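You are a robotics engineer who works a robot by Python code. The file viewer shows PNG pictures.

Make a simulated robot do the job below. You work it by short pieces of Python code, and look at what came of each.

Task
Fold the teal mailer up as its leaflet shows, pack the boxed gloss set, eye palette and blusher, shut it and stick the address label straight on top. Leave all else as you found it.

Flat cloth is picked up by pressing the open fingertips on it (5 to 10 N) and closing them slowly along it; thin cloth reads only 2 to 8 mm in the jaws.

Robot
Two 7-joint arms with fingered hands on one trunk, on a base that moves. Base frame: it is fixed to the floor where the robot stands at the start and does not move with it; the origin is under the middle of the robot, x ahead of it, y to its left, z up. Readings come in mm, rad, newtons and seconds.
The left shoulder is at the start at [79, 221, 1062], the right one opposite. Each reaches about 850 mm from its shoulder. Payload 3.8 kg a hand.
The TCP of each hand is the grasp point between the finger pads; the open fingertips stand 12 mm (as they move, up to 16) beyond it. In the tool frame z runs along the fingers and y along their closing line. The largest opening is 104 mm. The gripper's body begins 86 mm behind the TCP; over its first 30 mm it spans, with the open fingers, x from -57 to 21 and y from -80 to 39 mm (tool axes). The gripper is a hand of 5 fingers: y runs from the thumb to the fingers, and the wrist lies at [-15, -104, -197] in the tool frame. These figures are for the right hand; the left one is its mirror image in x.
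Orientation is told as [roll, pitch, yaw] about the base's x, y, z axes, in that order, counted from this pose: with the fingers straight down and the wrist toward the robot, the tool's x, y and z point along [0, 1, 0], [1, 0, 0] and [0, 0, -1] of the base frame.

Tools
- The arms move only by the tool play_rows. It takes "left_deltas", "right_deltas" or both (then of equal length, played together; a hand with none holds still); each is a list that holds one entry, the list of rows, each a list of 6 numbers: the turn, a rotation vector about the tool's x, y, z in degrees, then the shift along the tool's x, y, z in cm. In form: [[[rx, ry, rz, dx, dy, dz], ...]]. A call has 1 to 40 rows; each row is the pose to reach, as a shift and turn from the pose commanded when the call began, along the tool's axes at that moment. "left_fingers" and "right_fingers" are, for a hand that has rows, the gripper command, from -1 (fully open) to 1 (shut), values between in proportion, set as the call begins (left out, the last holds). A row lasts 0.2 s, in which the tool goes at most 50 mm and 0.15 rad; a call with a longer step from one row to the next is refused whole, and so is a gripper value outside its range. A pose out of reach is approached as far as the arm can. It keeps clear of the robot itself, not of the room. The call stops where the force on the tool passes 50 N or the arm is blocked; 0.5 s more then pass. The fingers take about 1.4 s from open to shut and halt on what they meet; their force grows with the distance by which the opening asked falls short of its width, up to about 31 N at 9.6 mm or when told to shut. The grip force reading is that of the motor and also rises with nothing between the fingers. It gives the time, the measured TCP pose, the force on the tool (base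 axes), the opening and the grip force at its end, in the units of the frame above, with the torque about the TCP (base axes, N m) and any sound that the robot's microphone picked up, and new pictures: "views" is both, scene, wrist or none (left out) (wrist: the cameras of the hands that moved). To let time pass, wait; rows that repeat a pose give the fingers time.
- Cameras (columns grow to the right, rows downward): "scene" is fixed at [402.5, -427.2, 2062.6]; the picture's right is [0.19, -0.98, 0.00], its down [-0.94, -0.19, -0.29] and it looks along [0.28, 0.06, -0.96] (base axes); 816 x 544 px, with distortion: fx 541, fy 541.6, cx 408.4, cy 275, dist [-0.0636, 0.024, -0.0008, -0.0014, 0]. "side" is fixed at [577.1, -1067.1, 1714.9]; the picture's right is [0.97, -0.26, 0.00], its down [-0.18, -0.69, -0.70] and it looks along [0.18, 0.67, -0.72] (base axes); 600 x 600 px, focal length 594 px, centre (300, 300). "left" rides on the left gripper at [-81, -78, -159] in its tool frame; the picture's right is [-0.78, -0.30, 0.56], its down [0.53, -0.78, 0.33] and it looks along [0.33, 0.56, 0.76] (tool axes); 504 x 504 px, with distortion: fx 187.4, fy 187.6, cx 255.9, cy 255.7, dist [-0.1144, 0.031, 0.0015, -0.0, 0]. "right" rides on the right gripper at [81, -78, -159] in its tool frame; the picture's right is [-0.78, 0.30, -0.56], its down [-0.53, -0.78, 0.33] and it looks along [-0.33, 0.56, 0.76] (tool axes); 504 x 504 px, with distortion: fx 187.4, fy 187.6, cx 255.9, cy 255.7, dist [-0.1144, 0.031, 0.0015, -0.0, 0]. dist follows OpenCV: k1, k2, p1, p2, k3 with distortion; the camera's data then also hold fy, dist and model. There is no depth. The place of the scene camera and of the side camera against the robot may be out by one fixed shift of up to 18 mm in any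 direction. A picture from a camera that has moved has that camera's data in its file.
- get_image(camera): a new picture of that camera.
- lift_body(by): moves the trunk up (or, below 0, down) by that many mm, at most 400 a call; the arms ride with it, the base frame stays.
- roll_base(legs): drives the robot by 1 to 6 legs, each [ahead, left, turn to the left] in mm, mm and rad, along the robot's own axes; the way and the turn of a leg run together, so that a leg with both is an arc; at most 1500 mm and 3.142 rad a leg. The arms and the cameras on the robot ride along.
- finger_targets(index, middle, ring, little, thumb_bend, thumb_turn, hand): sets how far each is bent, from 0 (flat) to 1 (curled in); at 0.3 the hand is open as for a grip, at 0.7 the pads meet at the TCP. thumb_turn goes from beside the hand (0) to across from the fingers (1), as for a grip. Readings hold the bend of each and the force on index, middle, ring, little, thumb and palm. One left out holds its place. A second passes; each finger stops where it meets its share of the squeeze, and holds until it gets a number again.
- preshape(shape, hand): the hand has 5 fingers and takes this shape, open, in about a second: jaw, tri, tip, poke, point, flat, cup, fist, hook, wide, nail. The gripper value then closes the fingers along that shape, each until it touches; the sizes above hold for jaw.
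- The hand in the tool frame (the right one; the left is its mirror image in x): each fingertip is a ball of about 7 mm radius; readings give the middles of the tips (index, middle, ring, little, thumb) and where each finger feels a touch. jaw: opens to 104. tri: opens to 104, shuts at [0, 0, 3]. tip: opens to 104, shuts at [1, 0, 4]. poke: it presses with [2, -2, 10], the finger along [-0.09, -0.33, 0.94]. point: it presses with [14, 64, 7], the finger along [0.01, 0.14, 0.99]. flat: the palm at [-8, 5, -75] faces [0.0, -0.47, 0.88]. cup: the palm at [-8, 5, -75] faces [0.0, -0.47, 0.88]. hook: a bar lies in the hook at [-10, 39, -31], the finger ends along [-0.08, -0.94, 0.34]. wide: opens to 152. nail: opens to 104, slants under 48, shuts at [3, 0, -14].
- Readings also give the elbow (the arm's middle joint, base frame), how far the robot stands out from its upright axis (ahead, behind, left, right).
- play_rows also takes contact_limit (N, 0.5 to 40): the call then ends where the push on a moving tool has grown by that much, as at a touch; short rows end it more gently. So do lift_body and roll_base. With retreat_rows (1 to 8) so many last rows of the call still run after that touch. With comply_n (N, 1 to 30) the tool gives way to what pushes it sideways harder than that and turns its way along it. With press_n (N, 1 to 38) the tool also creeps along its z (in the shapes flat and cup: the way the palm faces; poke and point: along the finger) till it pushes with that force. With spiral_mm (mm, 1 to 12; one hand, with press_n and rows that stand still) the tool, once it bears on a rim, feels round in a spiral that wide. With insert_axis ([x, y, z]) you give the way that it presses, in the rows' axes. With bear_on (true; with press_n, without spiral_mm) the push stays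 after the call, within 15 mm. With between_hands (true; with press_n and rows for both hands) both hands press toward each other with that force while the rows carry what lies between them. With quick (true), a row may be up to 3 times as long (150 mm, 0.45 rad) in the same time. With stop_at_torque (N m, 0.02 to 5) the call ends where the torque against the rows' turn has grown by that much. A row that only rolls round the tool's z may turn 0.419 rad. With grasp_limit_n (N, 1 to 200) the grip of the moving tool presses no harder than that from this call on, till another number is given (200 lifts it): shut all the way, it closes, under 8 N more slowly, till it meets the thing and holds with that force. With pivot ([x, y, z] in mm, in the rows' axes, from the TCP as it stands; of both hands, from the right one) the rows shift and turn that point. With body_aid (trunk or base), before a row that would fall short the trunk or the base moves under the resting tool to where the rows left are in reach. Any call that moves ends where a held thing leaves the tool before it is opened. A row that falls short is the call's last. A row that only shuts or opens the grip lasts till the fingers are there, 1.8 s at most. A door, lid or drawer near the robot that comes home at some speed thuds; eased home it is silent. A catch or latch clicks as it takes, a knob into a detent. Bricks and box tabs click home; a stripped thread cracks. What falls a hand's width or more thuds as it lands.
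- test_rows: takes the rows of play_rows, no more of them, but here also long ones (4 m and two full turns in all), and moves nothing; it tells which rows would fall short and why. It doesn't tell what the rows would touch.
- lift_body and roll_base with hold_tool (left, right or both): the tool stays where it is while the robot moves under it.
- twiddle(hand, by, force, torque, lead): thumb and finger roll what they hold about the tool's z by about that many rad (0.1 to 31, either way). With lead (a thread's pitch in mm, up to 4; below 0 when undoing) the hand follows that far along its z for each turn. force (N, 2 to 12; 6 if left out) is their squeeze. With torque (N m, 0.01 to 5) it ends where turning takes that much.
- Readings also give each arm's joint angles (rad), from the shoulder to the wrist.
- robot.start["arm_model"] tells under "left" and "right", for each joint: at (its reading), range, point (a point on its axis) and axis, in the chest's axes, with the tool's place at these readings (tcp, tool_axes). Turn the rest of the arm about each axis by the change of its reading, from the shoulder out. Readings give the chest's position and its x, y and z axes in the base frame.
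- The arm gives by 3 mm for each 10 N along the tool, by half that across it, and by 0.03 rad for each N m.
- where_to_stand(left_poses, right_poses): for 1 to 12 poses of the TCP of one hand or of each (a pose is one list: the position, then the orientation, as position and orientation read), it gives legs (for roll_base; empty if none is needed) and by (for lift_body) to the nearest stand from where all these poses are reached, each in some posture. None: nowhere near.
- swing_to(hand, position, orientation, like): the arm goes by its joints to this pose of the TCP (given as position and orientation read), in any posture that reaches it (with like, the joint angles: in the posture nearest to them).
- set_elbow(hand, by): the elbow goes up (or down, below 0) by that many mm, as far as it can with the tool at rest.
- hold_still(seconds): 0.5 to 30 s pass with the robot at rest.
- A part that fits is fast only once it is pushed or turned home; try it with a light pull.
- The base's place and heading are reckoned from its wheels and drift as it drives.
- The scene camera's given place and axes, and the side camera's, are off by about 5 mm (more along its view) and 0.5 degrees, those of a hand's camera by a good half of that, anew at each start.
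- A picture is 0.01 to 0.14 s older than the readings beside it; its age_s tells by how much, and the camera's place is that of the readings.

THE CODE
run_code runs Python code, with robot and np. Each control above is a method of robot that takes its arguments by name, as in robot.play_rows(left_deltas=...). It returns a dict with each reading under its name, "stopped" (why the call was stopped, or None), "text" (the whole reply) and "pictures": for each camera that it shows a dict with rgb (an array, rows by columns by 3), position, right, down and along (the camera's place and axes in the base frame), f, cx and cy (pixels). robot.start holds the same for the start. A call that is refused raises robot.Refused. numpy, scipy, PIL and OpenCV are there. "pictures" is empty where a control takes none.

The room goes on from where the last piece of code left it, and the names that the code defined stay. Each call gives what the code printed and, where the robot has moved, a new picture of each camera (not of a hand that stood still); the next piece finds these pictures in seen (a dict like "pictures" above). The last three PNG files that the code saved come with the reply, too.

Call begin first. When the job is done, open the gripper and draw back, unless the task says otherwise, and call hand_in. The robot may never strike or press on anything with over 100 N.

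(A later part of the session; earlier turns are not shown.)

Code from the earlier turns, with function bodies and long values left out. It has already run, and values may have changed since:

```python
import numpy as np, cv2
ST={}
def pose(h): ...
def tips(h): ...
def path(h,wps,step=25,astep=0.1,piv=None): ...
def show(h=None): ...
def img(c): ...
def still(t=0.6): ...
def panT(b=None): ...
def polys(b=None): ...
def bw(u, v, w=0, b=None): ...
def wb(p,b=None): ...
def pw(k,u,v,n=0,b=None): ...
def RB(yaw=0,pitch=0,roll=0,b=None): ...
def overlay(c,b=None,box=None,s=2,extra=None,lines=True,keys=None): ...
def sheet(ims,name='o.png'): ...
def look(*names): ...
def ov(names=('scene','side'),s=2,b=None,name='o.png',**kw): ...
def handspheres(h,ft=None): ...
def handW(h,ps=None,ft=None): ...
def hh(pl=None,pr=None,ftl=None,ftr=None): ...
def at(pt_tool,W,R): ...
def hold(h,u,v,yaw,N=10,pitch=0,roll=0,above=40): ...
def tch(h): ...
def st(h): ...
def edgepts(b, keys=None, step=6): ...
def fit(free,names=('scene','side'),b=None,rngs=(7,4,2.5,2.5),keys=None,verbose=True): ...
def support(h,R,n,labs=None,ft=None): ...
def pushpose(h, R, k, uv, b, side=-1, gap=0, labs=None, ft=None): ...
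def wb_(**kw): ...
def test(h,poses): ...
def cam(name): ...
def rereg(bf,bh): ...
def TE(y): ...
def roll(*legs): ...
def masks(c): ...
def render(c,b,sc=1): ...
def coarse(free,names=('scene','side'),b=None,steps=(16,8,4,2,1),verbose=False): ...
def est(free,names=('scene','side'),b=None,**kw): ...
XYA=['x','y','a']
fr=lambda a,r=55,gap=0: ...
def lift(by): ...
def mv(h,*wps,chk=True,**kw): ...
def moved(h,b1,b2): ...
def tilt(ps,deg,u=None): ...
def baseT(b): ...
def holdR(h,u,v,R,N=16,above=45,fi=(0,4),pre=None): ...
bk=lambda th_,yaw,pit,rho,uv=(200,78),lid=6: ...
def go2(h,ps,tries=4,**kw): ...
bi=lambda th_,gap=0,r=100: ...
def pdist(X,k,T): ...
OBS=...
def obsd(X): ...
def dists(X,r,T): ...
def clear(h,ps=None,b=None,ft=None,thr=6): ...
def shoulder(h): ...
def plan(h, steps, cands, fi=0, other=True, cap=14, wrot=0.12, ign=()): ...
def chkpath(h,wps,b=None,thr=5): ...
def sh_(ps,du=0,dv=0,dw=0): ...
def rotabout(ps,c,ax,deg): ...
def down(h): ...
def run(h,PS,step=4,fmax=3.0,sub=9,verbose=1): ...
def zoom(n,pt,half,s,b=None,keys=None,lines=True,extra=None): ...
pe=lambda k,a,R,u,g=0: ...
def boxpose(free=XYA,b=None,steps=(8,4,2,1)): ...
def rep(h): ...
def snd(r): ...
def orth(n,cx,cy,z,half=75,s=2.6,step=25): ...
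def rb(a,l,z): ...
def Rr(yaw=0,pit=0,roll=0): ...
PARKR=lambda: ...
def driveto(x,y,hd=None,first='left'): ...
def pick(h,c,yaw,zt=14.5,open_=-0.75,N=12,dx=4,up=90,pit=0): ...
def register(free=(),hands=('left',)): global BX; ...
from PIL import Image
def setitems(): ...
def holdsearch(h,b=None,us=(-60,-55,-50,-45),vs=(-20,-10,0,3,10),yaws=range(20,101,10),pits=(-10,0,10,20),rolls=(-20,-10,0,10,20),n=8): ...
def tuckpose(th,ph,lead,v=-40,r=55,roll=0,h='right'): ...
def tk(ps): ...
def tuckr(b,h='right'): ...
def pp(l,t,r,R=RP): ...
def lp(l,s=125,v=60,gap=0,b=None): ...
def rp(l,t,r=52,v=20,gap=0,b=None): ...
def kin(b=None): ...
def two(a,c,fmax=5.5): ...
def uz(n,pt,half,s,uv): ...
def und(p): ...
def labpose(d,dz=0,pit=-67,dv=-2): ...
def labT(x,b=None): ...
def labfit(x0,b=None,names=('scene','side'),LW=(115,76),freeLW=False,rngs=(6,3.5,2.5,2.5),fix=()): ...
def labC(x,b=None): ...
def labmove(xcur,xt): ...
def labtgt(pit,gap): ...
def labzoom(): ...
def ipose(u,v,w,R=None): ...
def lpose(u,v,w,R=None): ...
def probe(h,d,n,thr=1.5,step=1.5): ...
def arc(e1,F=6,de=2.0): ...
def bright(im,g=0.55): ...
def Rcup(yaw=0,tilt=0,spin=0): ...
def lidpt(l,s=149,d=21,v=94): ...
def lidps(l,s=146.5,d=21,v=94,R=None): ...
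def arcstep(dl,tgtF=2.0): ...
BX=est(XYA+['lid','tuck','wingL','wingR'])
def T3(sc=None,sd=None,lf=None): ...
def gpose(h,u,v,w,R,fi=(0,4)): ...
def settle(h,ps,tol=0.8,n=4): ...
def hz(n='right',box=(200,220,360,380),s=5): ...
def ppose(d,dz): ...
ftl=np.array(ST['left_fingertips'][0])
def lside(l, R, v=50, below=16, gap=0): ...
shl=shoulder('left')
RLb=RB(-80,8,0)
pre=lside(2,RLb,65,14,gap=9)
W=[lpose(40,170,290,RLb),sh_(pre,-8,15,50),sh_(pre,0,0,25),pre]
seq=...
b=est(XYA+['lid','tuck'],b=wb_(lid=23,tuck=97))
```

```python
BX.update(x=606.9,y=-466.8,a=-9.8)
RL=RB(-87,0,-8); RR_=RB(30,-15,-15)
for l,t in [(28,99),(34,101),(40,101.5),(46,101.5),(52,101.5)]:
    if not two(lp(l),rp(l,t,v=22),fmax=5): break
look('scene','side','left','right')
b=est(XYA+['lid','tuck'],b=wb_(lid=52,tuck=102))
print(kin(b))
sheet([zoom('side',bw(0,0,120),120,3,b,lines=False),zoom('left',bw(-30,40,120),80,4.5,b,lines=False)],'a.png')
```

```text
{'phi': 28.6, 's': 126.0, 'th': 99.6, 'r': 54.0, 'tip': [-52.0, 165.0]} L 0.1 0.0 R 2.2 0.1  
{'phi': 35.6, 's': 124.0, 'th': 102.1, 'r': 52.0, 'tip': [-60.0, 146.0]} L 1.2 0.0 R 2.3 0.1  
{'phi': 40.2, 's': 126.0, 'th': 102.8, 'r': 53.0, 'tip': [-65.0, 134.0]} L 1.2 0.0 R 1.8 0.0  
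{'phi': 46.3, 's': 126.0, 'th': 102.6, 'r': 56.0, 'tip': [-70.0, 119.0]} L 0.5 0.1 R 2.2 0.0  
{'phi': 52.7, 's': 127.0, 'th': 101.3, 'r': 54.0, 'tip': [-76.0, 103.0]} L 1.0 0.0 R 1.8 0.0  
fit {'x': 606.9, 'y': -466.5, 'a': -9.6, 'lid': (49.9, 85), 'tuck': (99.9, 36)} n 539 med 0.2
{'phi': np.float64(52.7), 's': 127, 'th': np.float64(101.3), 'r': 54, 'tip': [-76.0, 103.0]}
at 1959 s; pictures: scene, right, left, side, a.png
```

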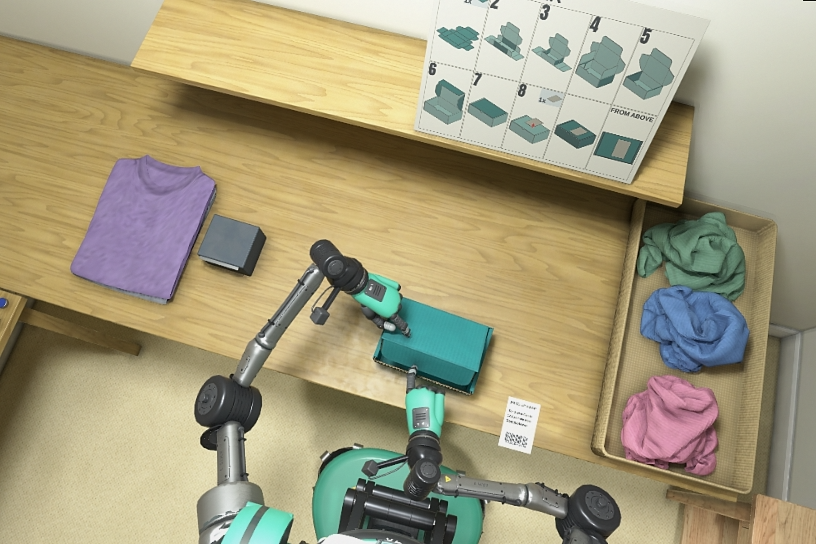

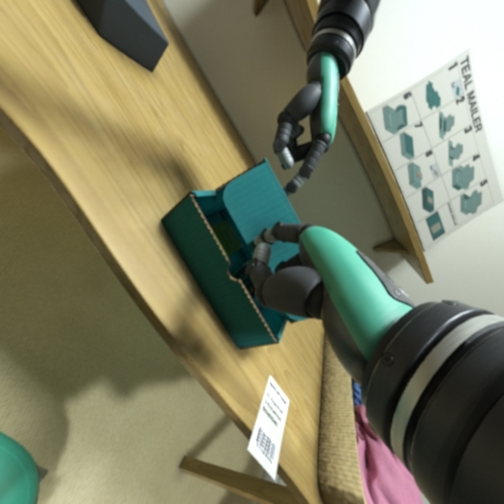

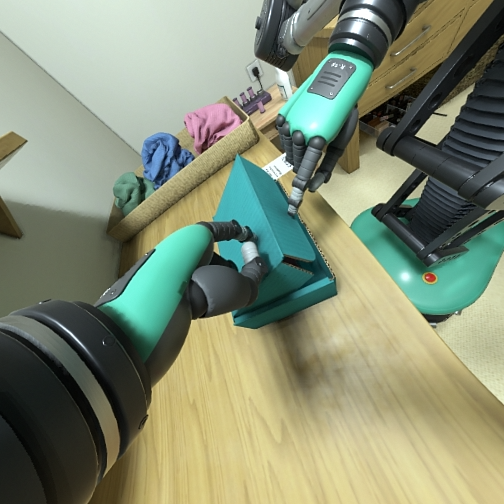

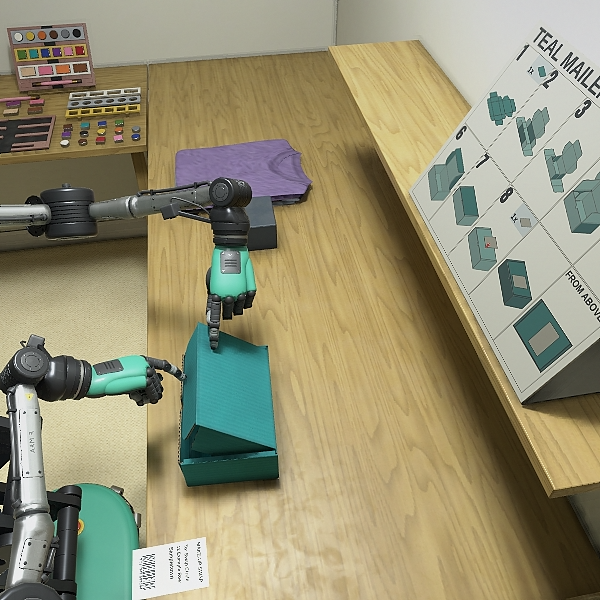

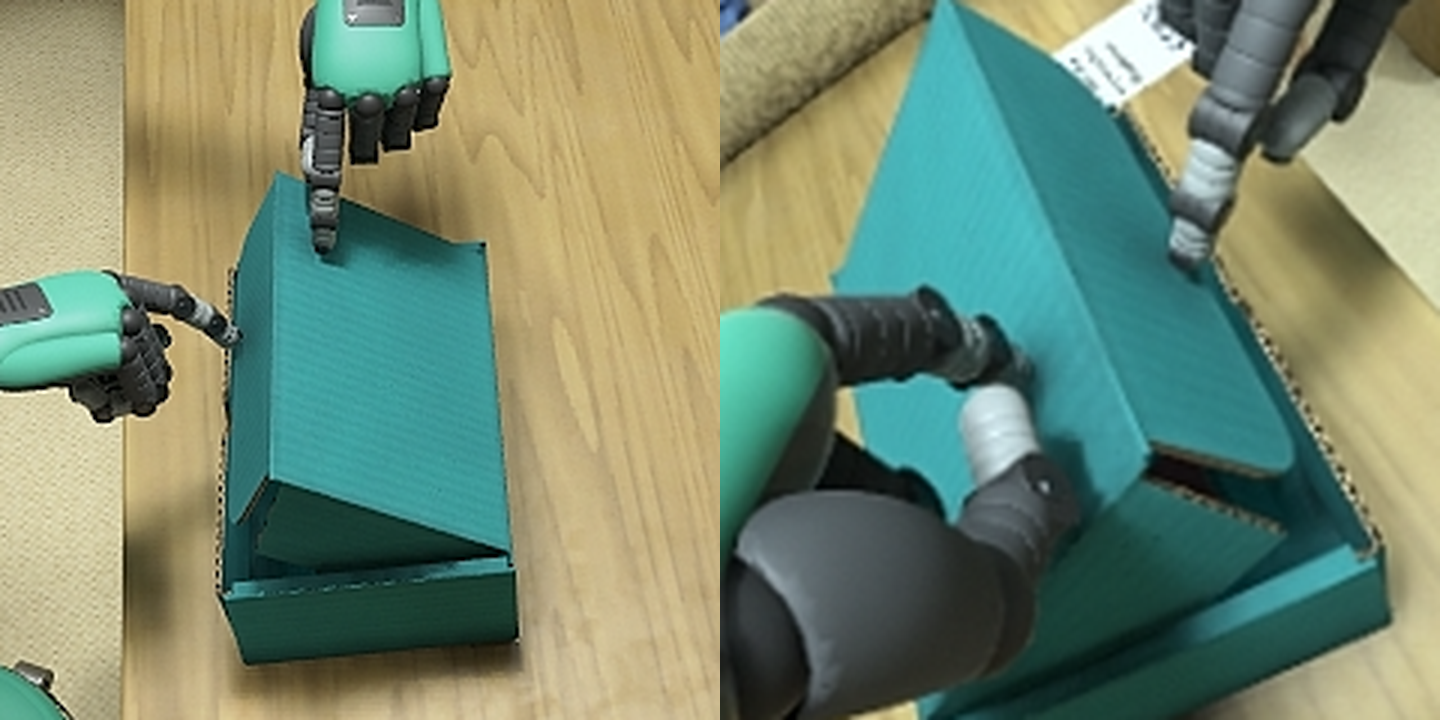

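```python
for l,t,r_ in [(55,104,51),(58,104.5,50),(61,104.5,49)]:
    if not two(lp(l),rp(l,t,r=r_,v=22)): break
look('scene','side','left','right')
b=est(XYA+['lid','tuck'],b=wb_(lid=61,tuck=104))
print(kin(b))
sheet([zoom('side',bw(-70,-60,90),60,6,b,lines=False),zoom('right',bw(-75,60,80),55,6.5,b,lines=False)],'a.png')
```

```text
{'phi': 55.2, 's': 124.0, 'th': 104.0, 'r': 54.0, 'tip': [-74.0, 96.0]} L 1.1 0.0 R 1.7 0.0  
{'phi': 58.6, 's': 123.0, 'th': 103.6, 'r': 50.0, 'tip': [-75.0, 87.0]} L 0.8 0.0 R 1.8 0.0  
{'phi': 61.6, 's': 125.0, 'th': 102.1, 'r': 52.0, 'tip': [-77.0, 79.0]} L 1.3 0.1 R 2.0 0.0  
fit {'x': 610.5, 'y': -466.7, 'a': -9.8, 'lid': (60.1, 85), 'tuck': (99.1, 36)} n 550 med 0.24
{'phi': np.float64(61.6), 's': 125, 'th': np.float64(102.1), 'r': 52, 'tip': [-77.0, 79.0]}
at 1963 s; pictures: scene, right, left, side, a.png
```

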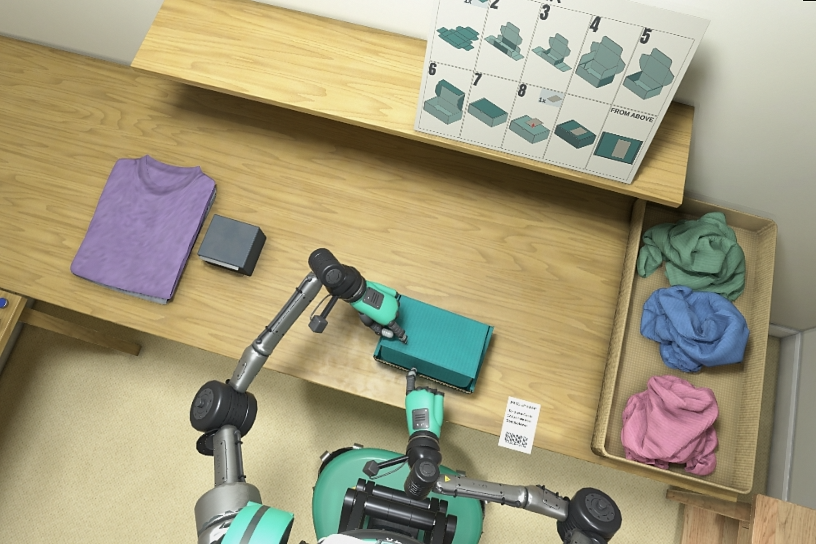

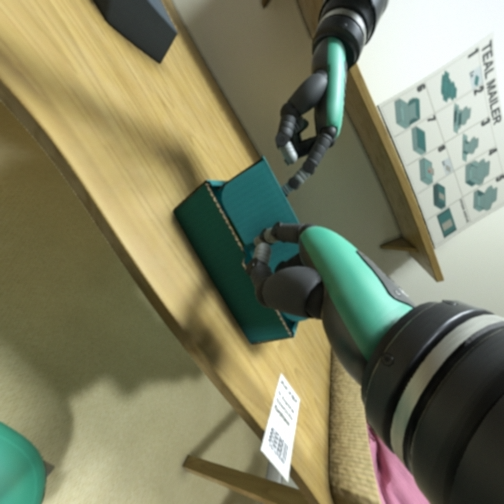

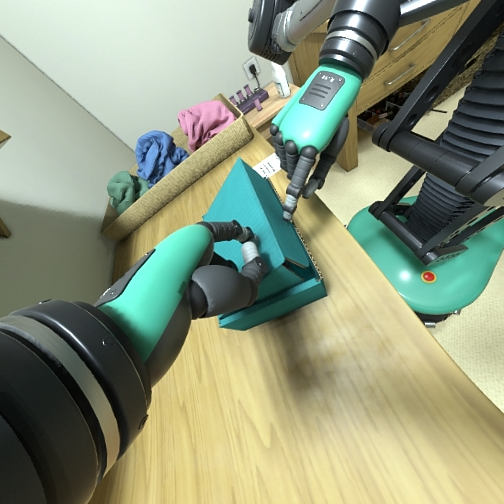

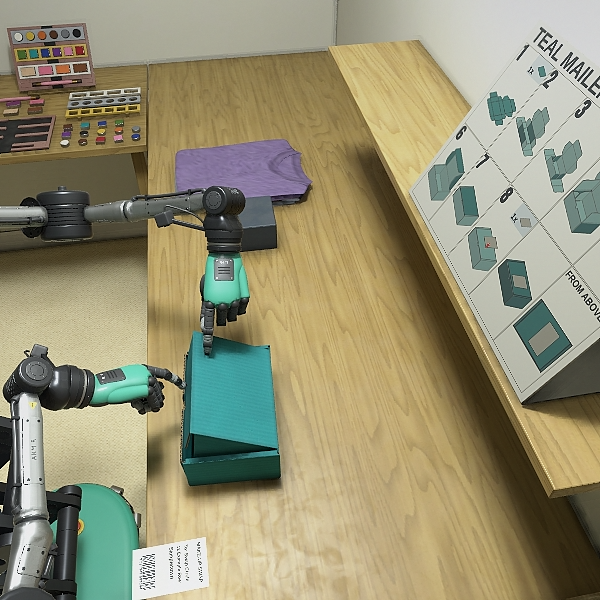

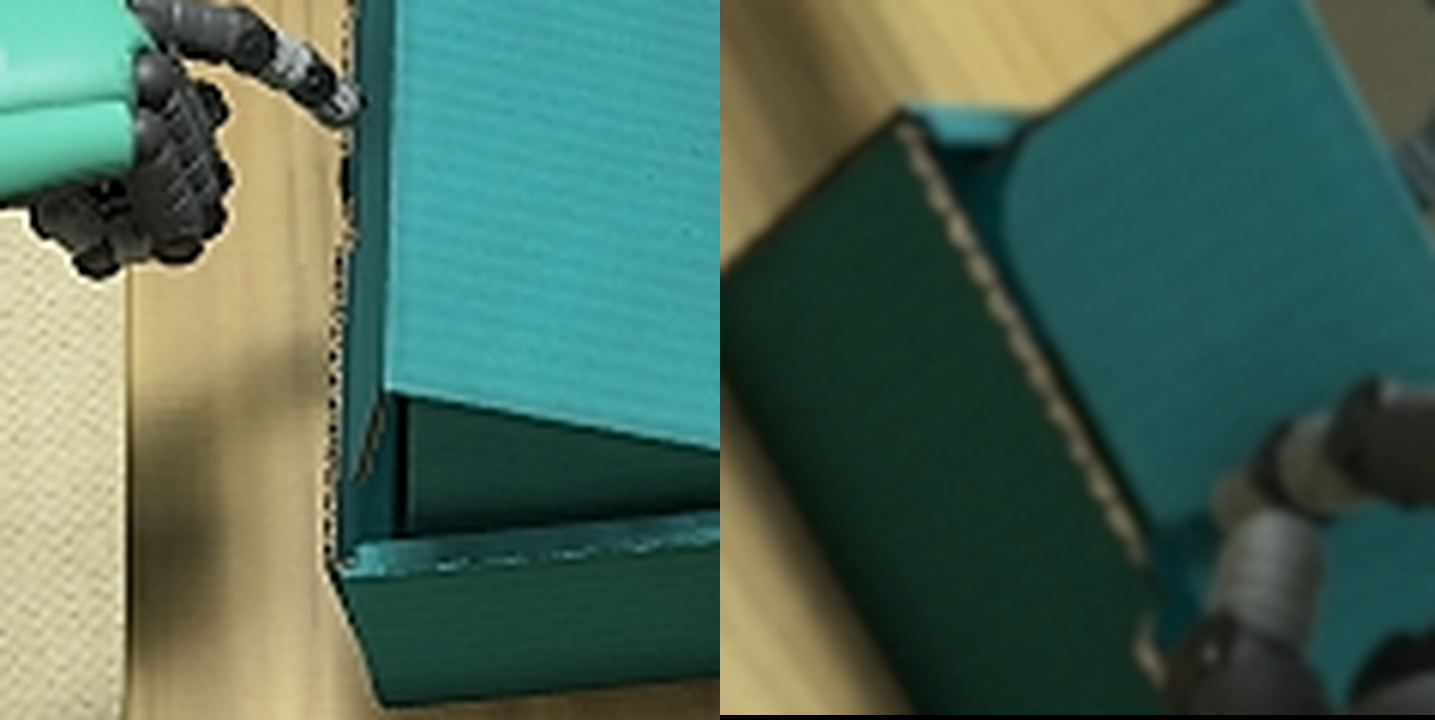

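```python
BX.update(x=610.5,y=-466.7,a=-9.8)
for l,t,r_ in [(62.5,104,47),(65,104,45),(68,103,43)]:
    if not two(lp(l),rp(l,t,r=r_,v=22),fmax=4.0): break
look('scene','side','left','right')
b=est(XYA+['lid'],b=wb_(lid=68,tuck=102))
print(kin(b))
sheet([zoom('side',bw(-70,-60,90),60,6,b,lines=False),zoom('right',bw(-75,60,80),55,6.5,b,lines=False)],'a.png')
```

```text
{'phi': 63.2, 's': 127.0, 'th': 104.6, 'r': 47.0, 'tip': [-74.0, 74.0]} L 1.6 0.0 R 2.0 0.1  
{'phi': 66.4, 's': 125.0, 'th': 104.6, 'r': 45.0, 'tip': [-74.0, 66.0]} L 1.1 0.1 R 1.7 0.0  
{'phi': 68.1, 's': 124.0, 'th': 107.1, 'r': 46.0, 'tip': [-71.0, 61.0]} L 1.7 0.0 R 0.9 0.0  
fit {'x': 616.9, 'y': -467.6, 'a': -9.5, 'lid': (66.4, 86)} n 473 med 0.21
{'phi': np.float64(68.1), 's': 124, 'th': np.float64(107.1), 'r': 46, 'tip': [-71.0, 61.0]}
at 1966 s; pictures: scene, right, left, side, a.png
```

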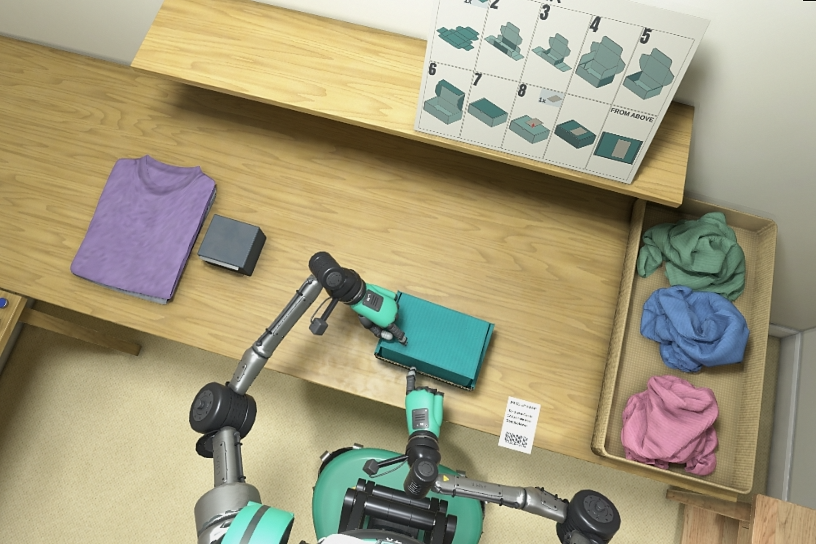

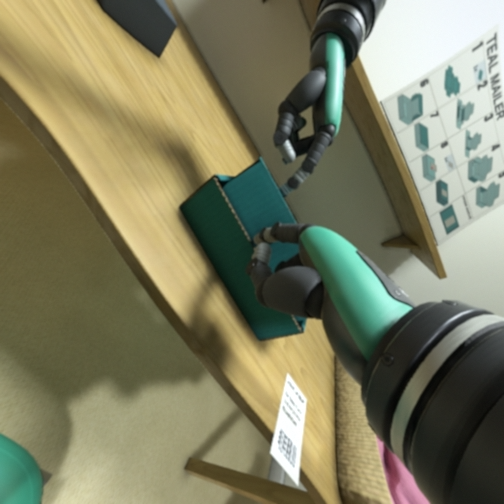

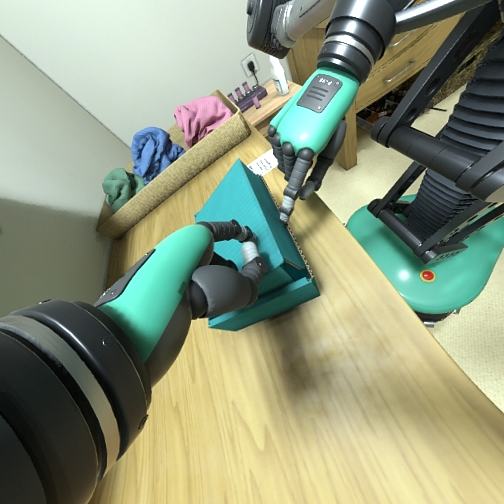

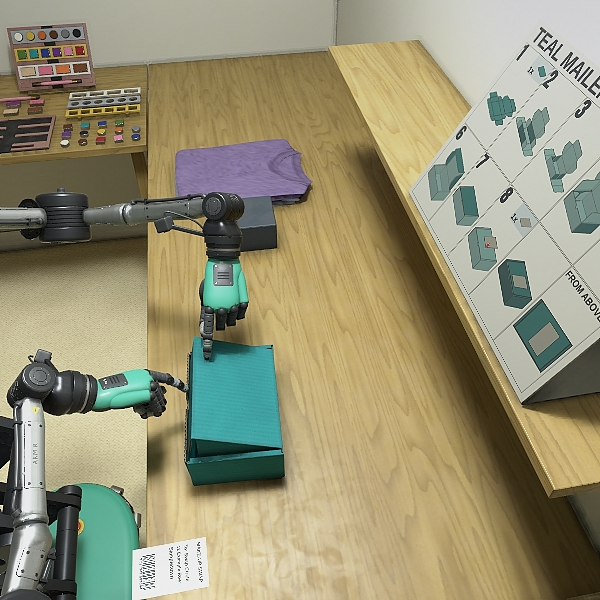

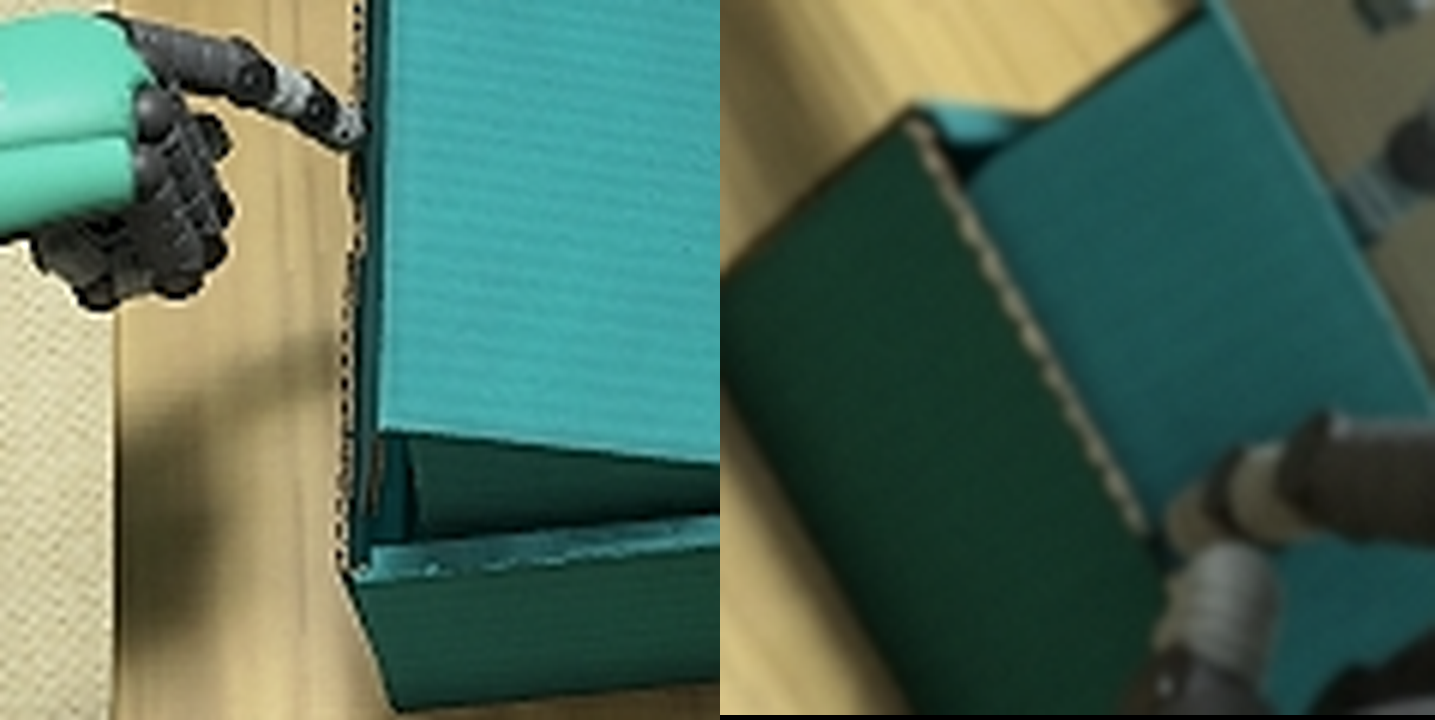

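```python
BX.update(x=616.9,y=-467.6,a=-9.5,lid=68,tuck=98)
for k in ('gloss','pal','blush'): OBS.pop(k)
go2('right',sh_(pose('right'),-14,0,8),step=4); st('left'); st('right')
print(test('right',path('right',[sh_(pose('right'),-12,-10,25)],20,0.1)).split('\n')[0])
go2('right',sh_(pose('right'),-10,-10,25),step=8)
for l in (72,76,80,84,87):
    r=go2('left',lp(l,s=128),step=3,piv=np.array(ST['left_fingertips'][0]))
    print(l,kin()['phi'],np.round(wb(tips('left')[0]),1),ST['left_finger forces'],r.get('heard'))
    if max(ST['left_finger forces'])>7: break
if max(ST['left_finger forces'])<6:
  for i in range(9):
    r=go2('left',sh_(pose('left'),0,0,-1.6),step=2)
    print(np.round(wb(tips('left')[0]),1),ST['left_finger forces'][0],r.get('heard'))
    if max(ST['left_finger forces'])>6: break
still(); st('left')
look('scene','side','left','right')
b=est(XYA+['lid'],b=wb_(lid=89,tuck=92))
sheet([zoom('side',bw(0,0,60),90,4,b,lines=False),zoom('right',bw(-75,0,70),100,3.6,b,lines=False)],'a.png')
```

```text
L tips [[-42.0, 61.9, 127.8], [-43.4, 92.6, 155.1]] F [0.8 0.1 1.6] ff [1.7, 0.1, 0.0, 0.0, 0.1, 0.0] touch {0: array([-44.6,  58. , 122.6])}
R tips [[-99.4, 21.1, 96.5], [-137.5, 13.7, 111.1]] F [-0.8  0.4 -0.1] ff [0.0, 0.0, 0.0, 0.0, 0.1, 0.0] touch {0: array([-90.6,  22.7,  94.1])}
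every row is in reach
72 71.7 [-45.1  59.7 123.9] [1.7, 0.1, 0.0, 0.1, 0.0, 0.0] None
76 78.3 [-45.8  62.7 108.7] [1.5, 0.1, 0.0, 0.1, 0.0, 0.1] None
80 81.7 [-47.4  60.4 101.4] [1.6, 0.0, 0.0, 0.0, 0.1, 0.0] None
84 84.1 [-51.1  57.9  96.5] [1.6, 0.1, 0.0, 0.0, 0.0, 0.0] None
87 88.1 [-51.6  58.8  87.4] [1.3, 0.0, 0.0, 0.0, 0.0, 0.0] None
[-50.8  60.4  83.4] 1.3 None
[-49.7  61.7  83.6] 1.1 None
[-50.5  60.8  80.8] 1.2 None
[-51.9  62.7  80.6] 1.1 None
[-52.6  62.6  78.8] 0.9 None
[-51.7  62.   78.8] 2.5 None
[-53.   62.7  77.5] 3.9 None
[-51.7  59.7  78.2] 5.6 None
[-51.1  60.3  78. ] 8.0 None
L tips [[-51.2, 60.6, 78.0], [-53.6, 93.4, 104.0]] F [0.2 2.6 9.1] ff [8.6, 0.0, 0.0, 0.0, 0.0, 0.1] touch {0: array([-49.9,  54.8,  72.3])}
fit {'x': 617.1, 'y': -468.0, 'a': -9.6, 'lid': (89.0, 68)} n 479 med 0.31
at 1979 s; pictures: scene, right, left, side, a.png
```

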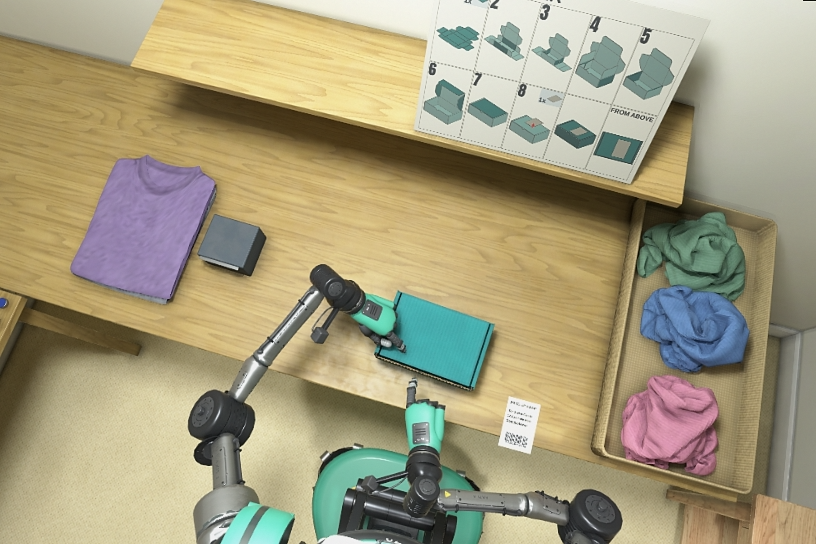

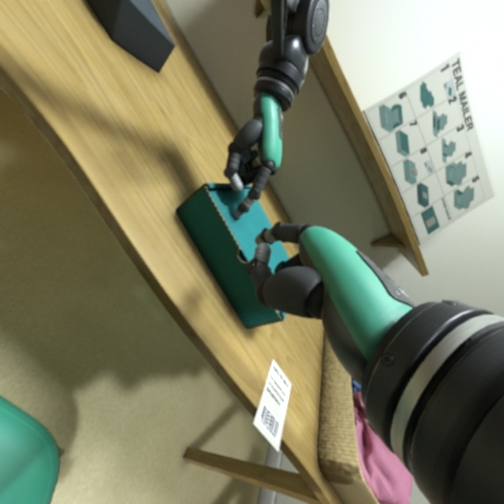

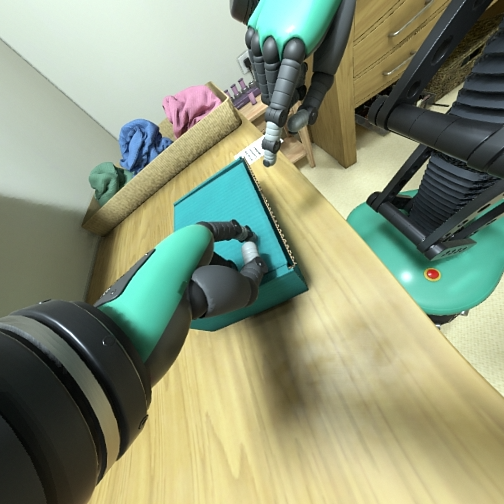

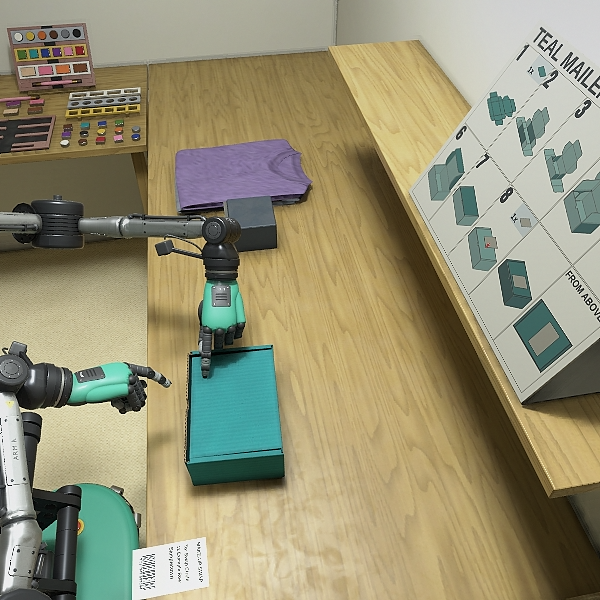

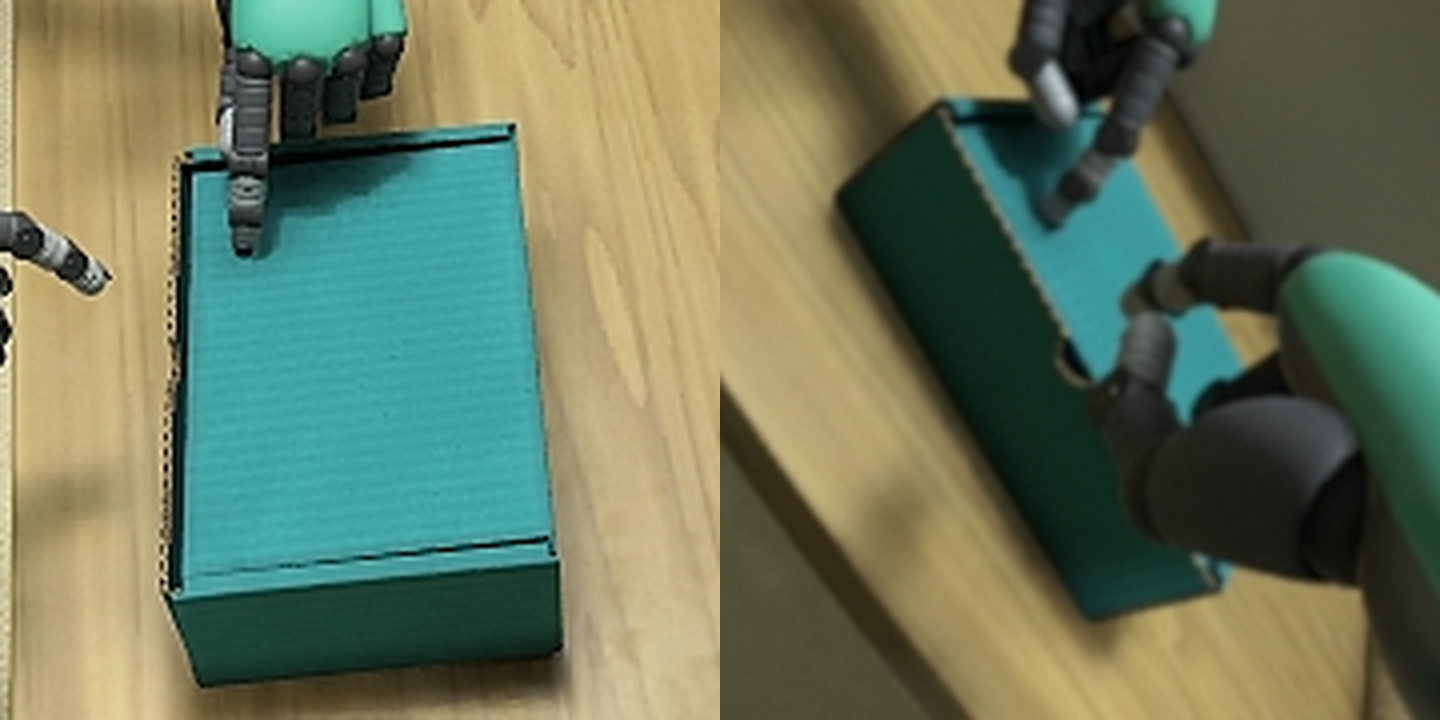

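```python
BX.update(x=617.1,y=-468.0,a=-9.6,lid=90.5,tuck=90)
for i in range(5):
    r=go2('left',sh_(pose('left'),0,0,2.5),step=2)
    print(np.round(wb(tips('left')[0]),1),ST['left_finger forces'][0],r.get('heard'))
mv('left',sh_(pose('left'),0,30,40))
mv('right',(bw(-90,-110,190),RB(55,-10,-5)))
still(3)
look('scene','side','left','right')
b=fit(XYA+['lid','front','back'],rngs=(4,2.5,2.5))
sheet([zoom('side',bw(0,0,60),90,4,b,lines=False),zoom('left',bw(-30,30,70),90,4,b,lines=False)],'a.png'); show()
```

```text
[-51.3  61.   78. ] 5.2 None
[-50.4  60.4  77.1] 2.6 None
[-52.4  64.8  80.5] 0.1 None
[-50.1  59.4  82.7] 0.0 None
[-49.8  59.1  86.5] 0.0 None
fit {'x': 618.2, 'y': -467.9, 'a': -9.7, 'lid': (90.5, 57), 'front': (86.7, 74), 'back': (92.3, 78)} n 499 med 0.37
L p [ 601.4 -310.3  904.9] o [ -8.3   0.3 -97.1] F [0.6 0.8 0.9] open 96.1 ff [0.1, 0.0, 0.0, 0.1, 0.0, 0.1] q [ 55  38 -39  83  91 -95 -59]
R p [ 511.6 -560.6  970.6] o [-5.  -9.8 45.6] F [-0.3  0.2 -0.2] open 96.2 ff [0.0, 0.0, 0.0, 0.0, 0.0, 0.1] q [ 59  64 -57 137  58 -57  21]
at 1988 s; pictures: scene, right, left, side, a.png
```

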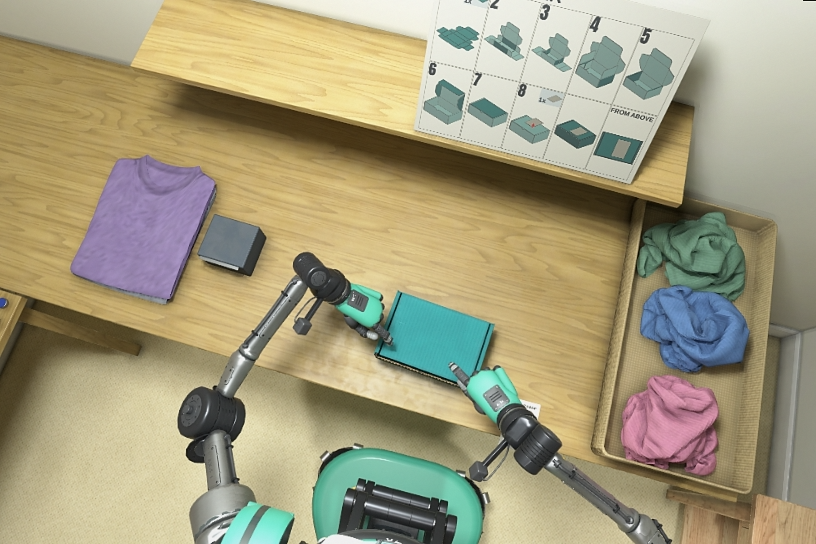

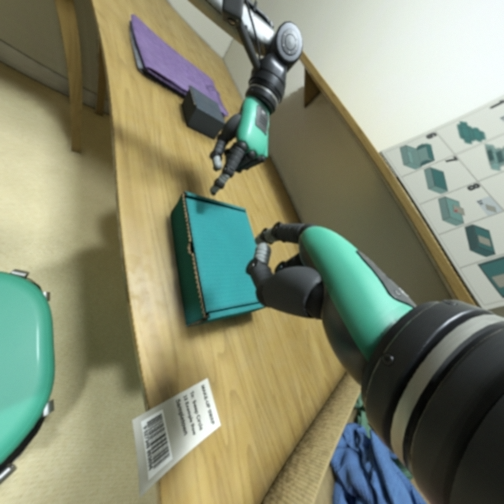

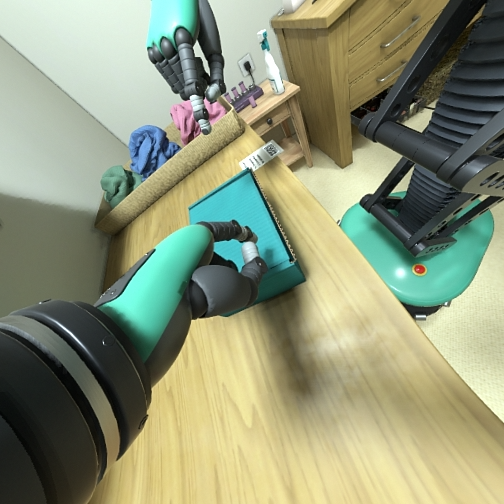

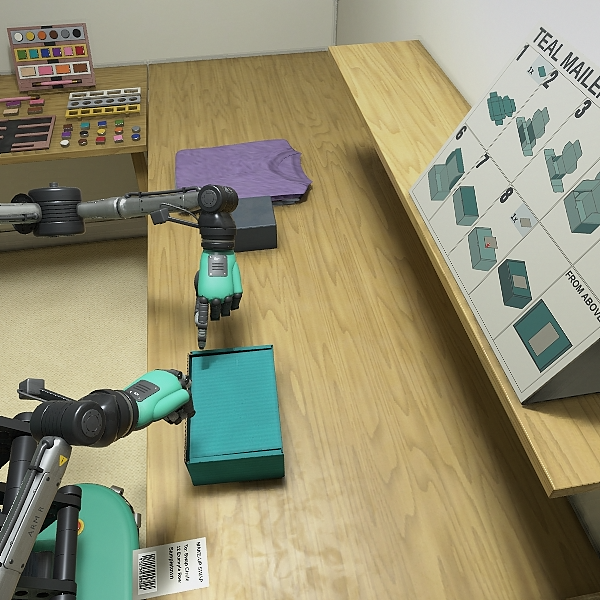

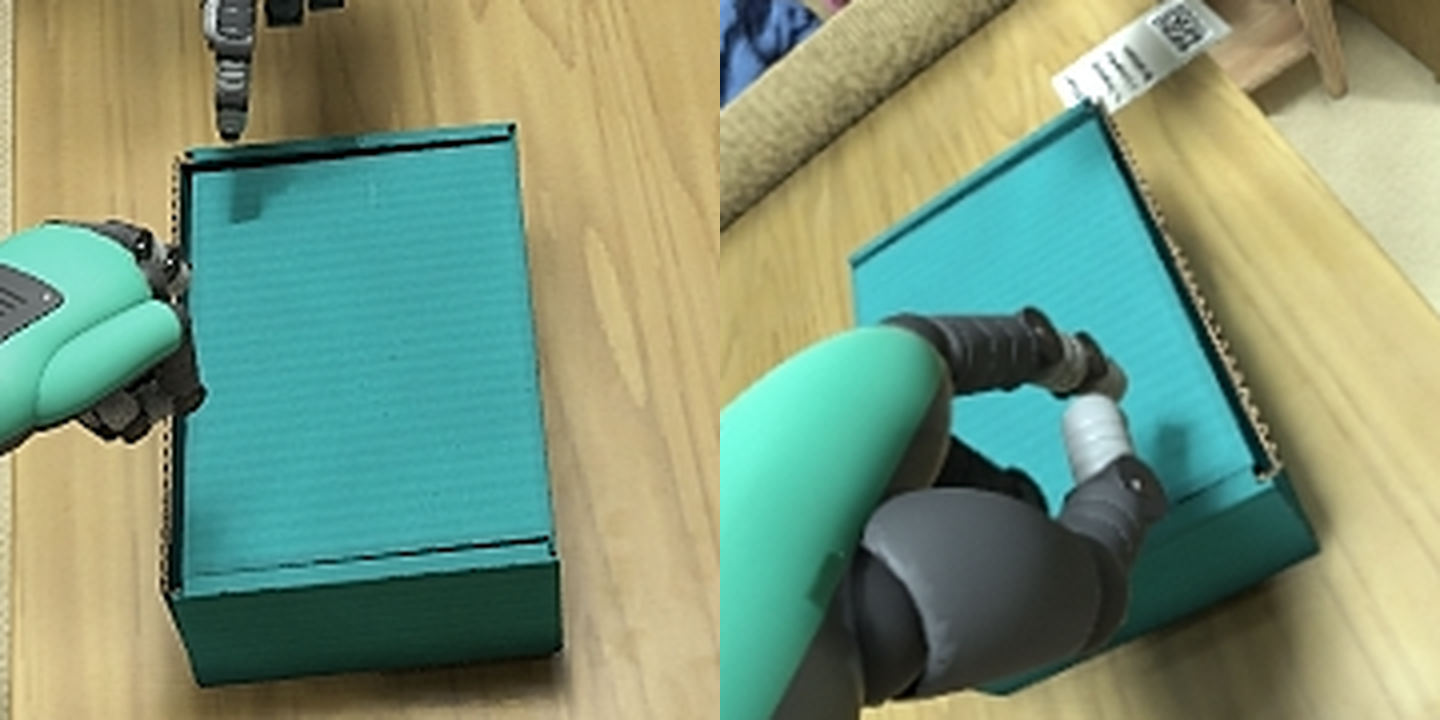

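```python
mv('left',(bw(-30,210,190),RB(-80,0,-5)))
mv('right',(bw(-50,-200,220),RB(85,0,0)))
driveto(26,-450)
lift(1104-ST['chest position'][2]); show()
look('scene','side','left','right')
acc=np.mean([img('scene')['rgb'].astype(float) for i in range(4)],0).astype(np.uint8)
src=np.float32([[597,117],[655,128],[633,181],[583,172]])
im=Image.fromarray(acc).crop((495,75,670,190)).resize((1575,1035),Image.LANCZOS); im.save('a.png')
acc2=np.mean([img('side')['rgb'].astype(float) for i in range(4)],0).astype(np.uint8)
Image.fromarray(acc2).crop((455,190,600,405)).resize((870,1290),Image.LANCZOS).save('b.png')
```

```text
roll None [25.3, -449.0, -0.057]
lift None [54.2, -450.4, 1101.6]
L p [ 545.4 -252.2  897.7] o [ -4.4  -0.2 -89.4] F [ 0.4 -0.2  0.3] open 96.1 ff [0.1, 0.0, 0.0, 0.1, 0.0, 0.1] q [  56   41  -21   91   89 -103  -52]
R p [ 456.6 -652.8  929. ] o [-0.2 -0.1 75.5] F [0.4 0.  0.7] open 96.2 ff [0.0, 0.0, 0.0, 0.0, 0.0, 0.0] q [ 54  59 -28 117  98 -85 -32]
at 1994 s; pictures: scene, right, left, side, a.png, b.png
```

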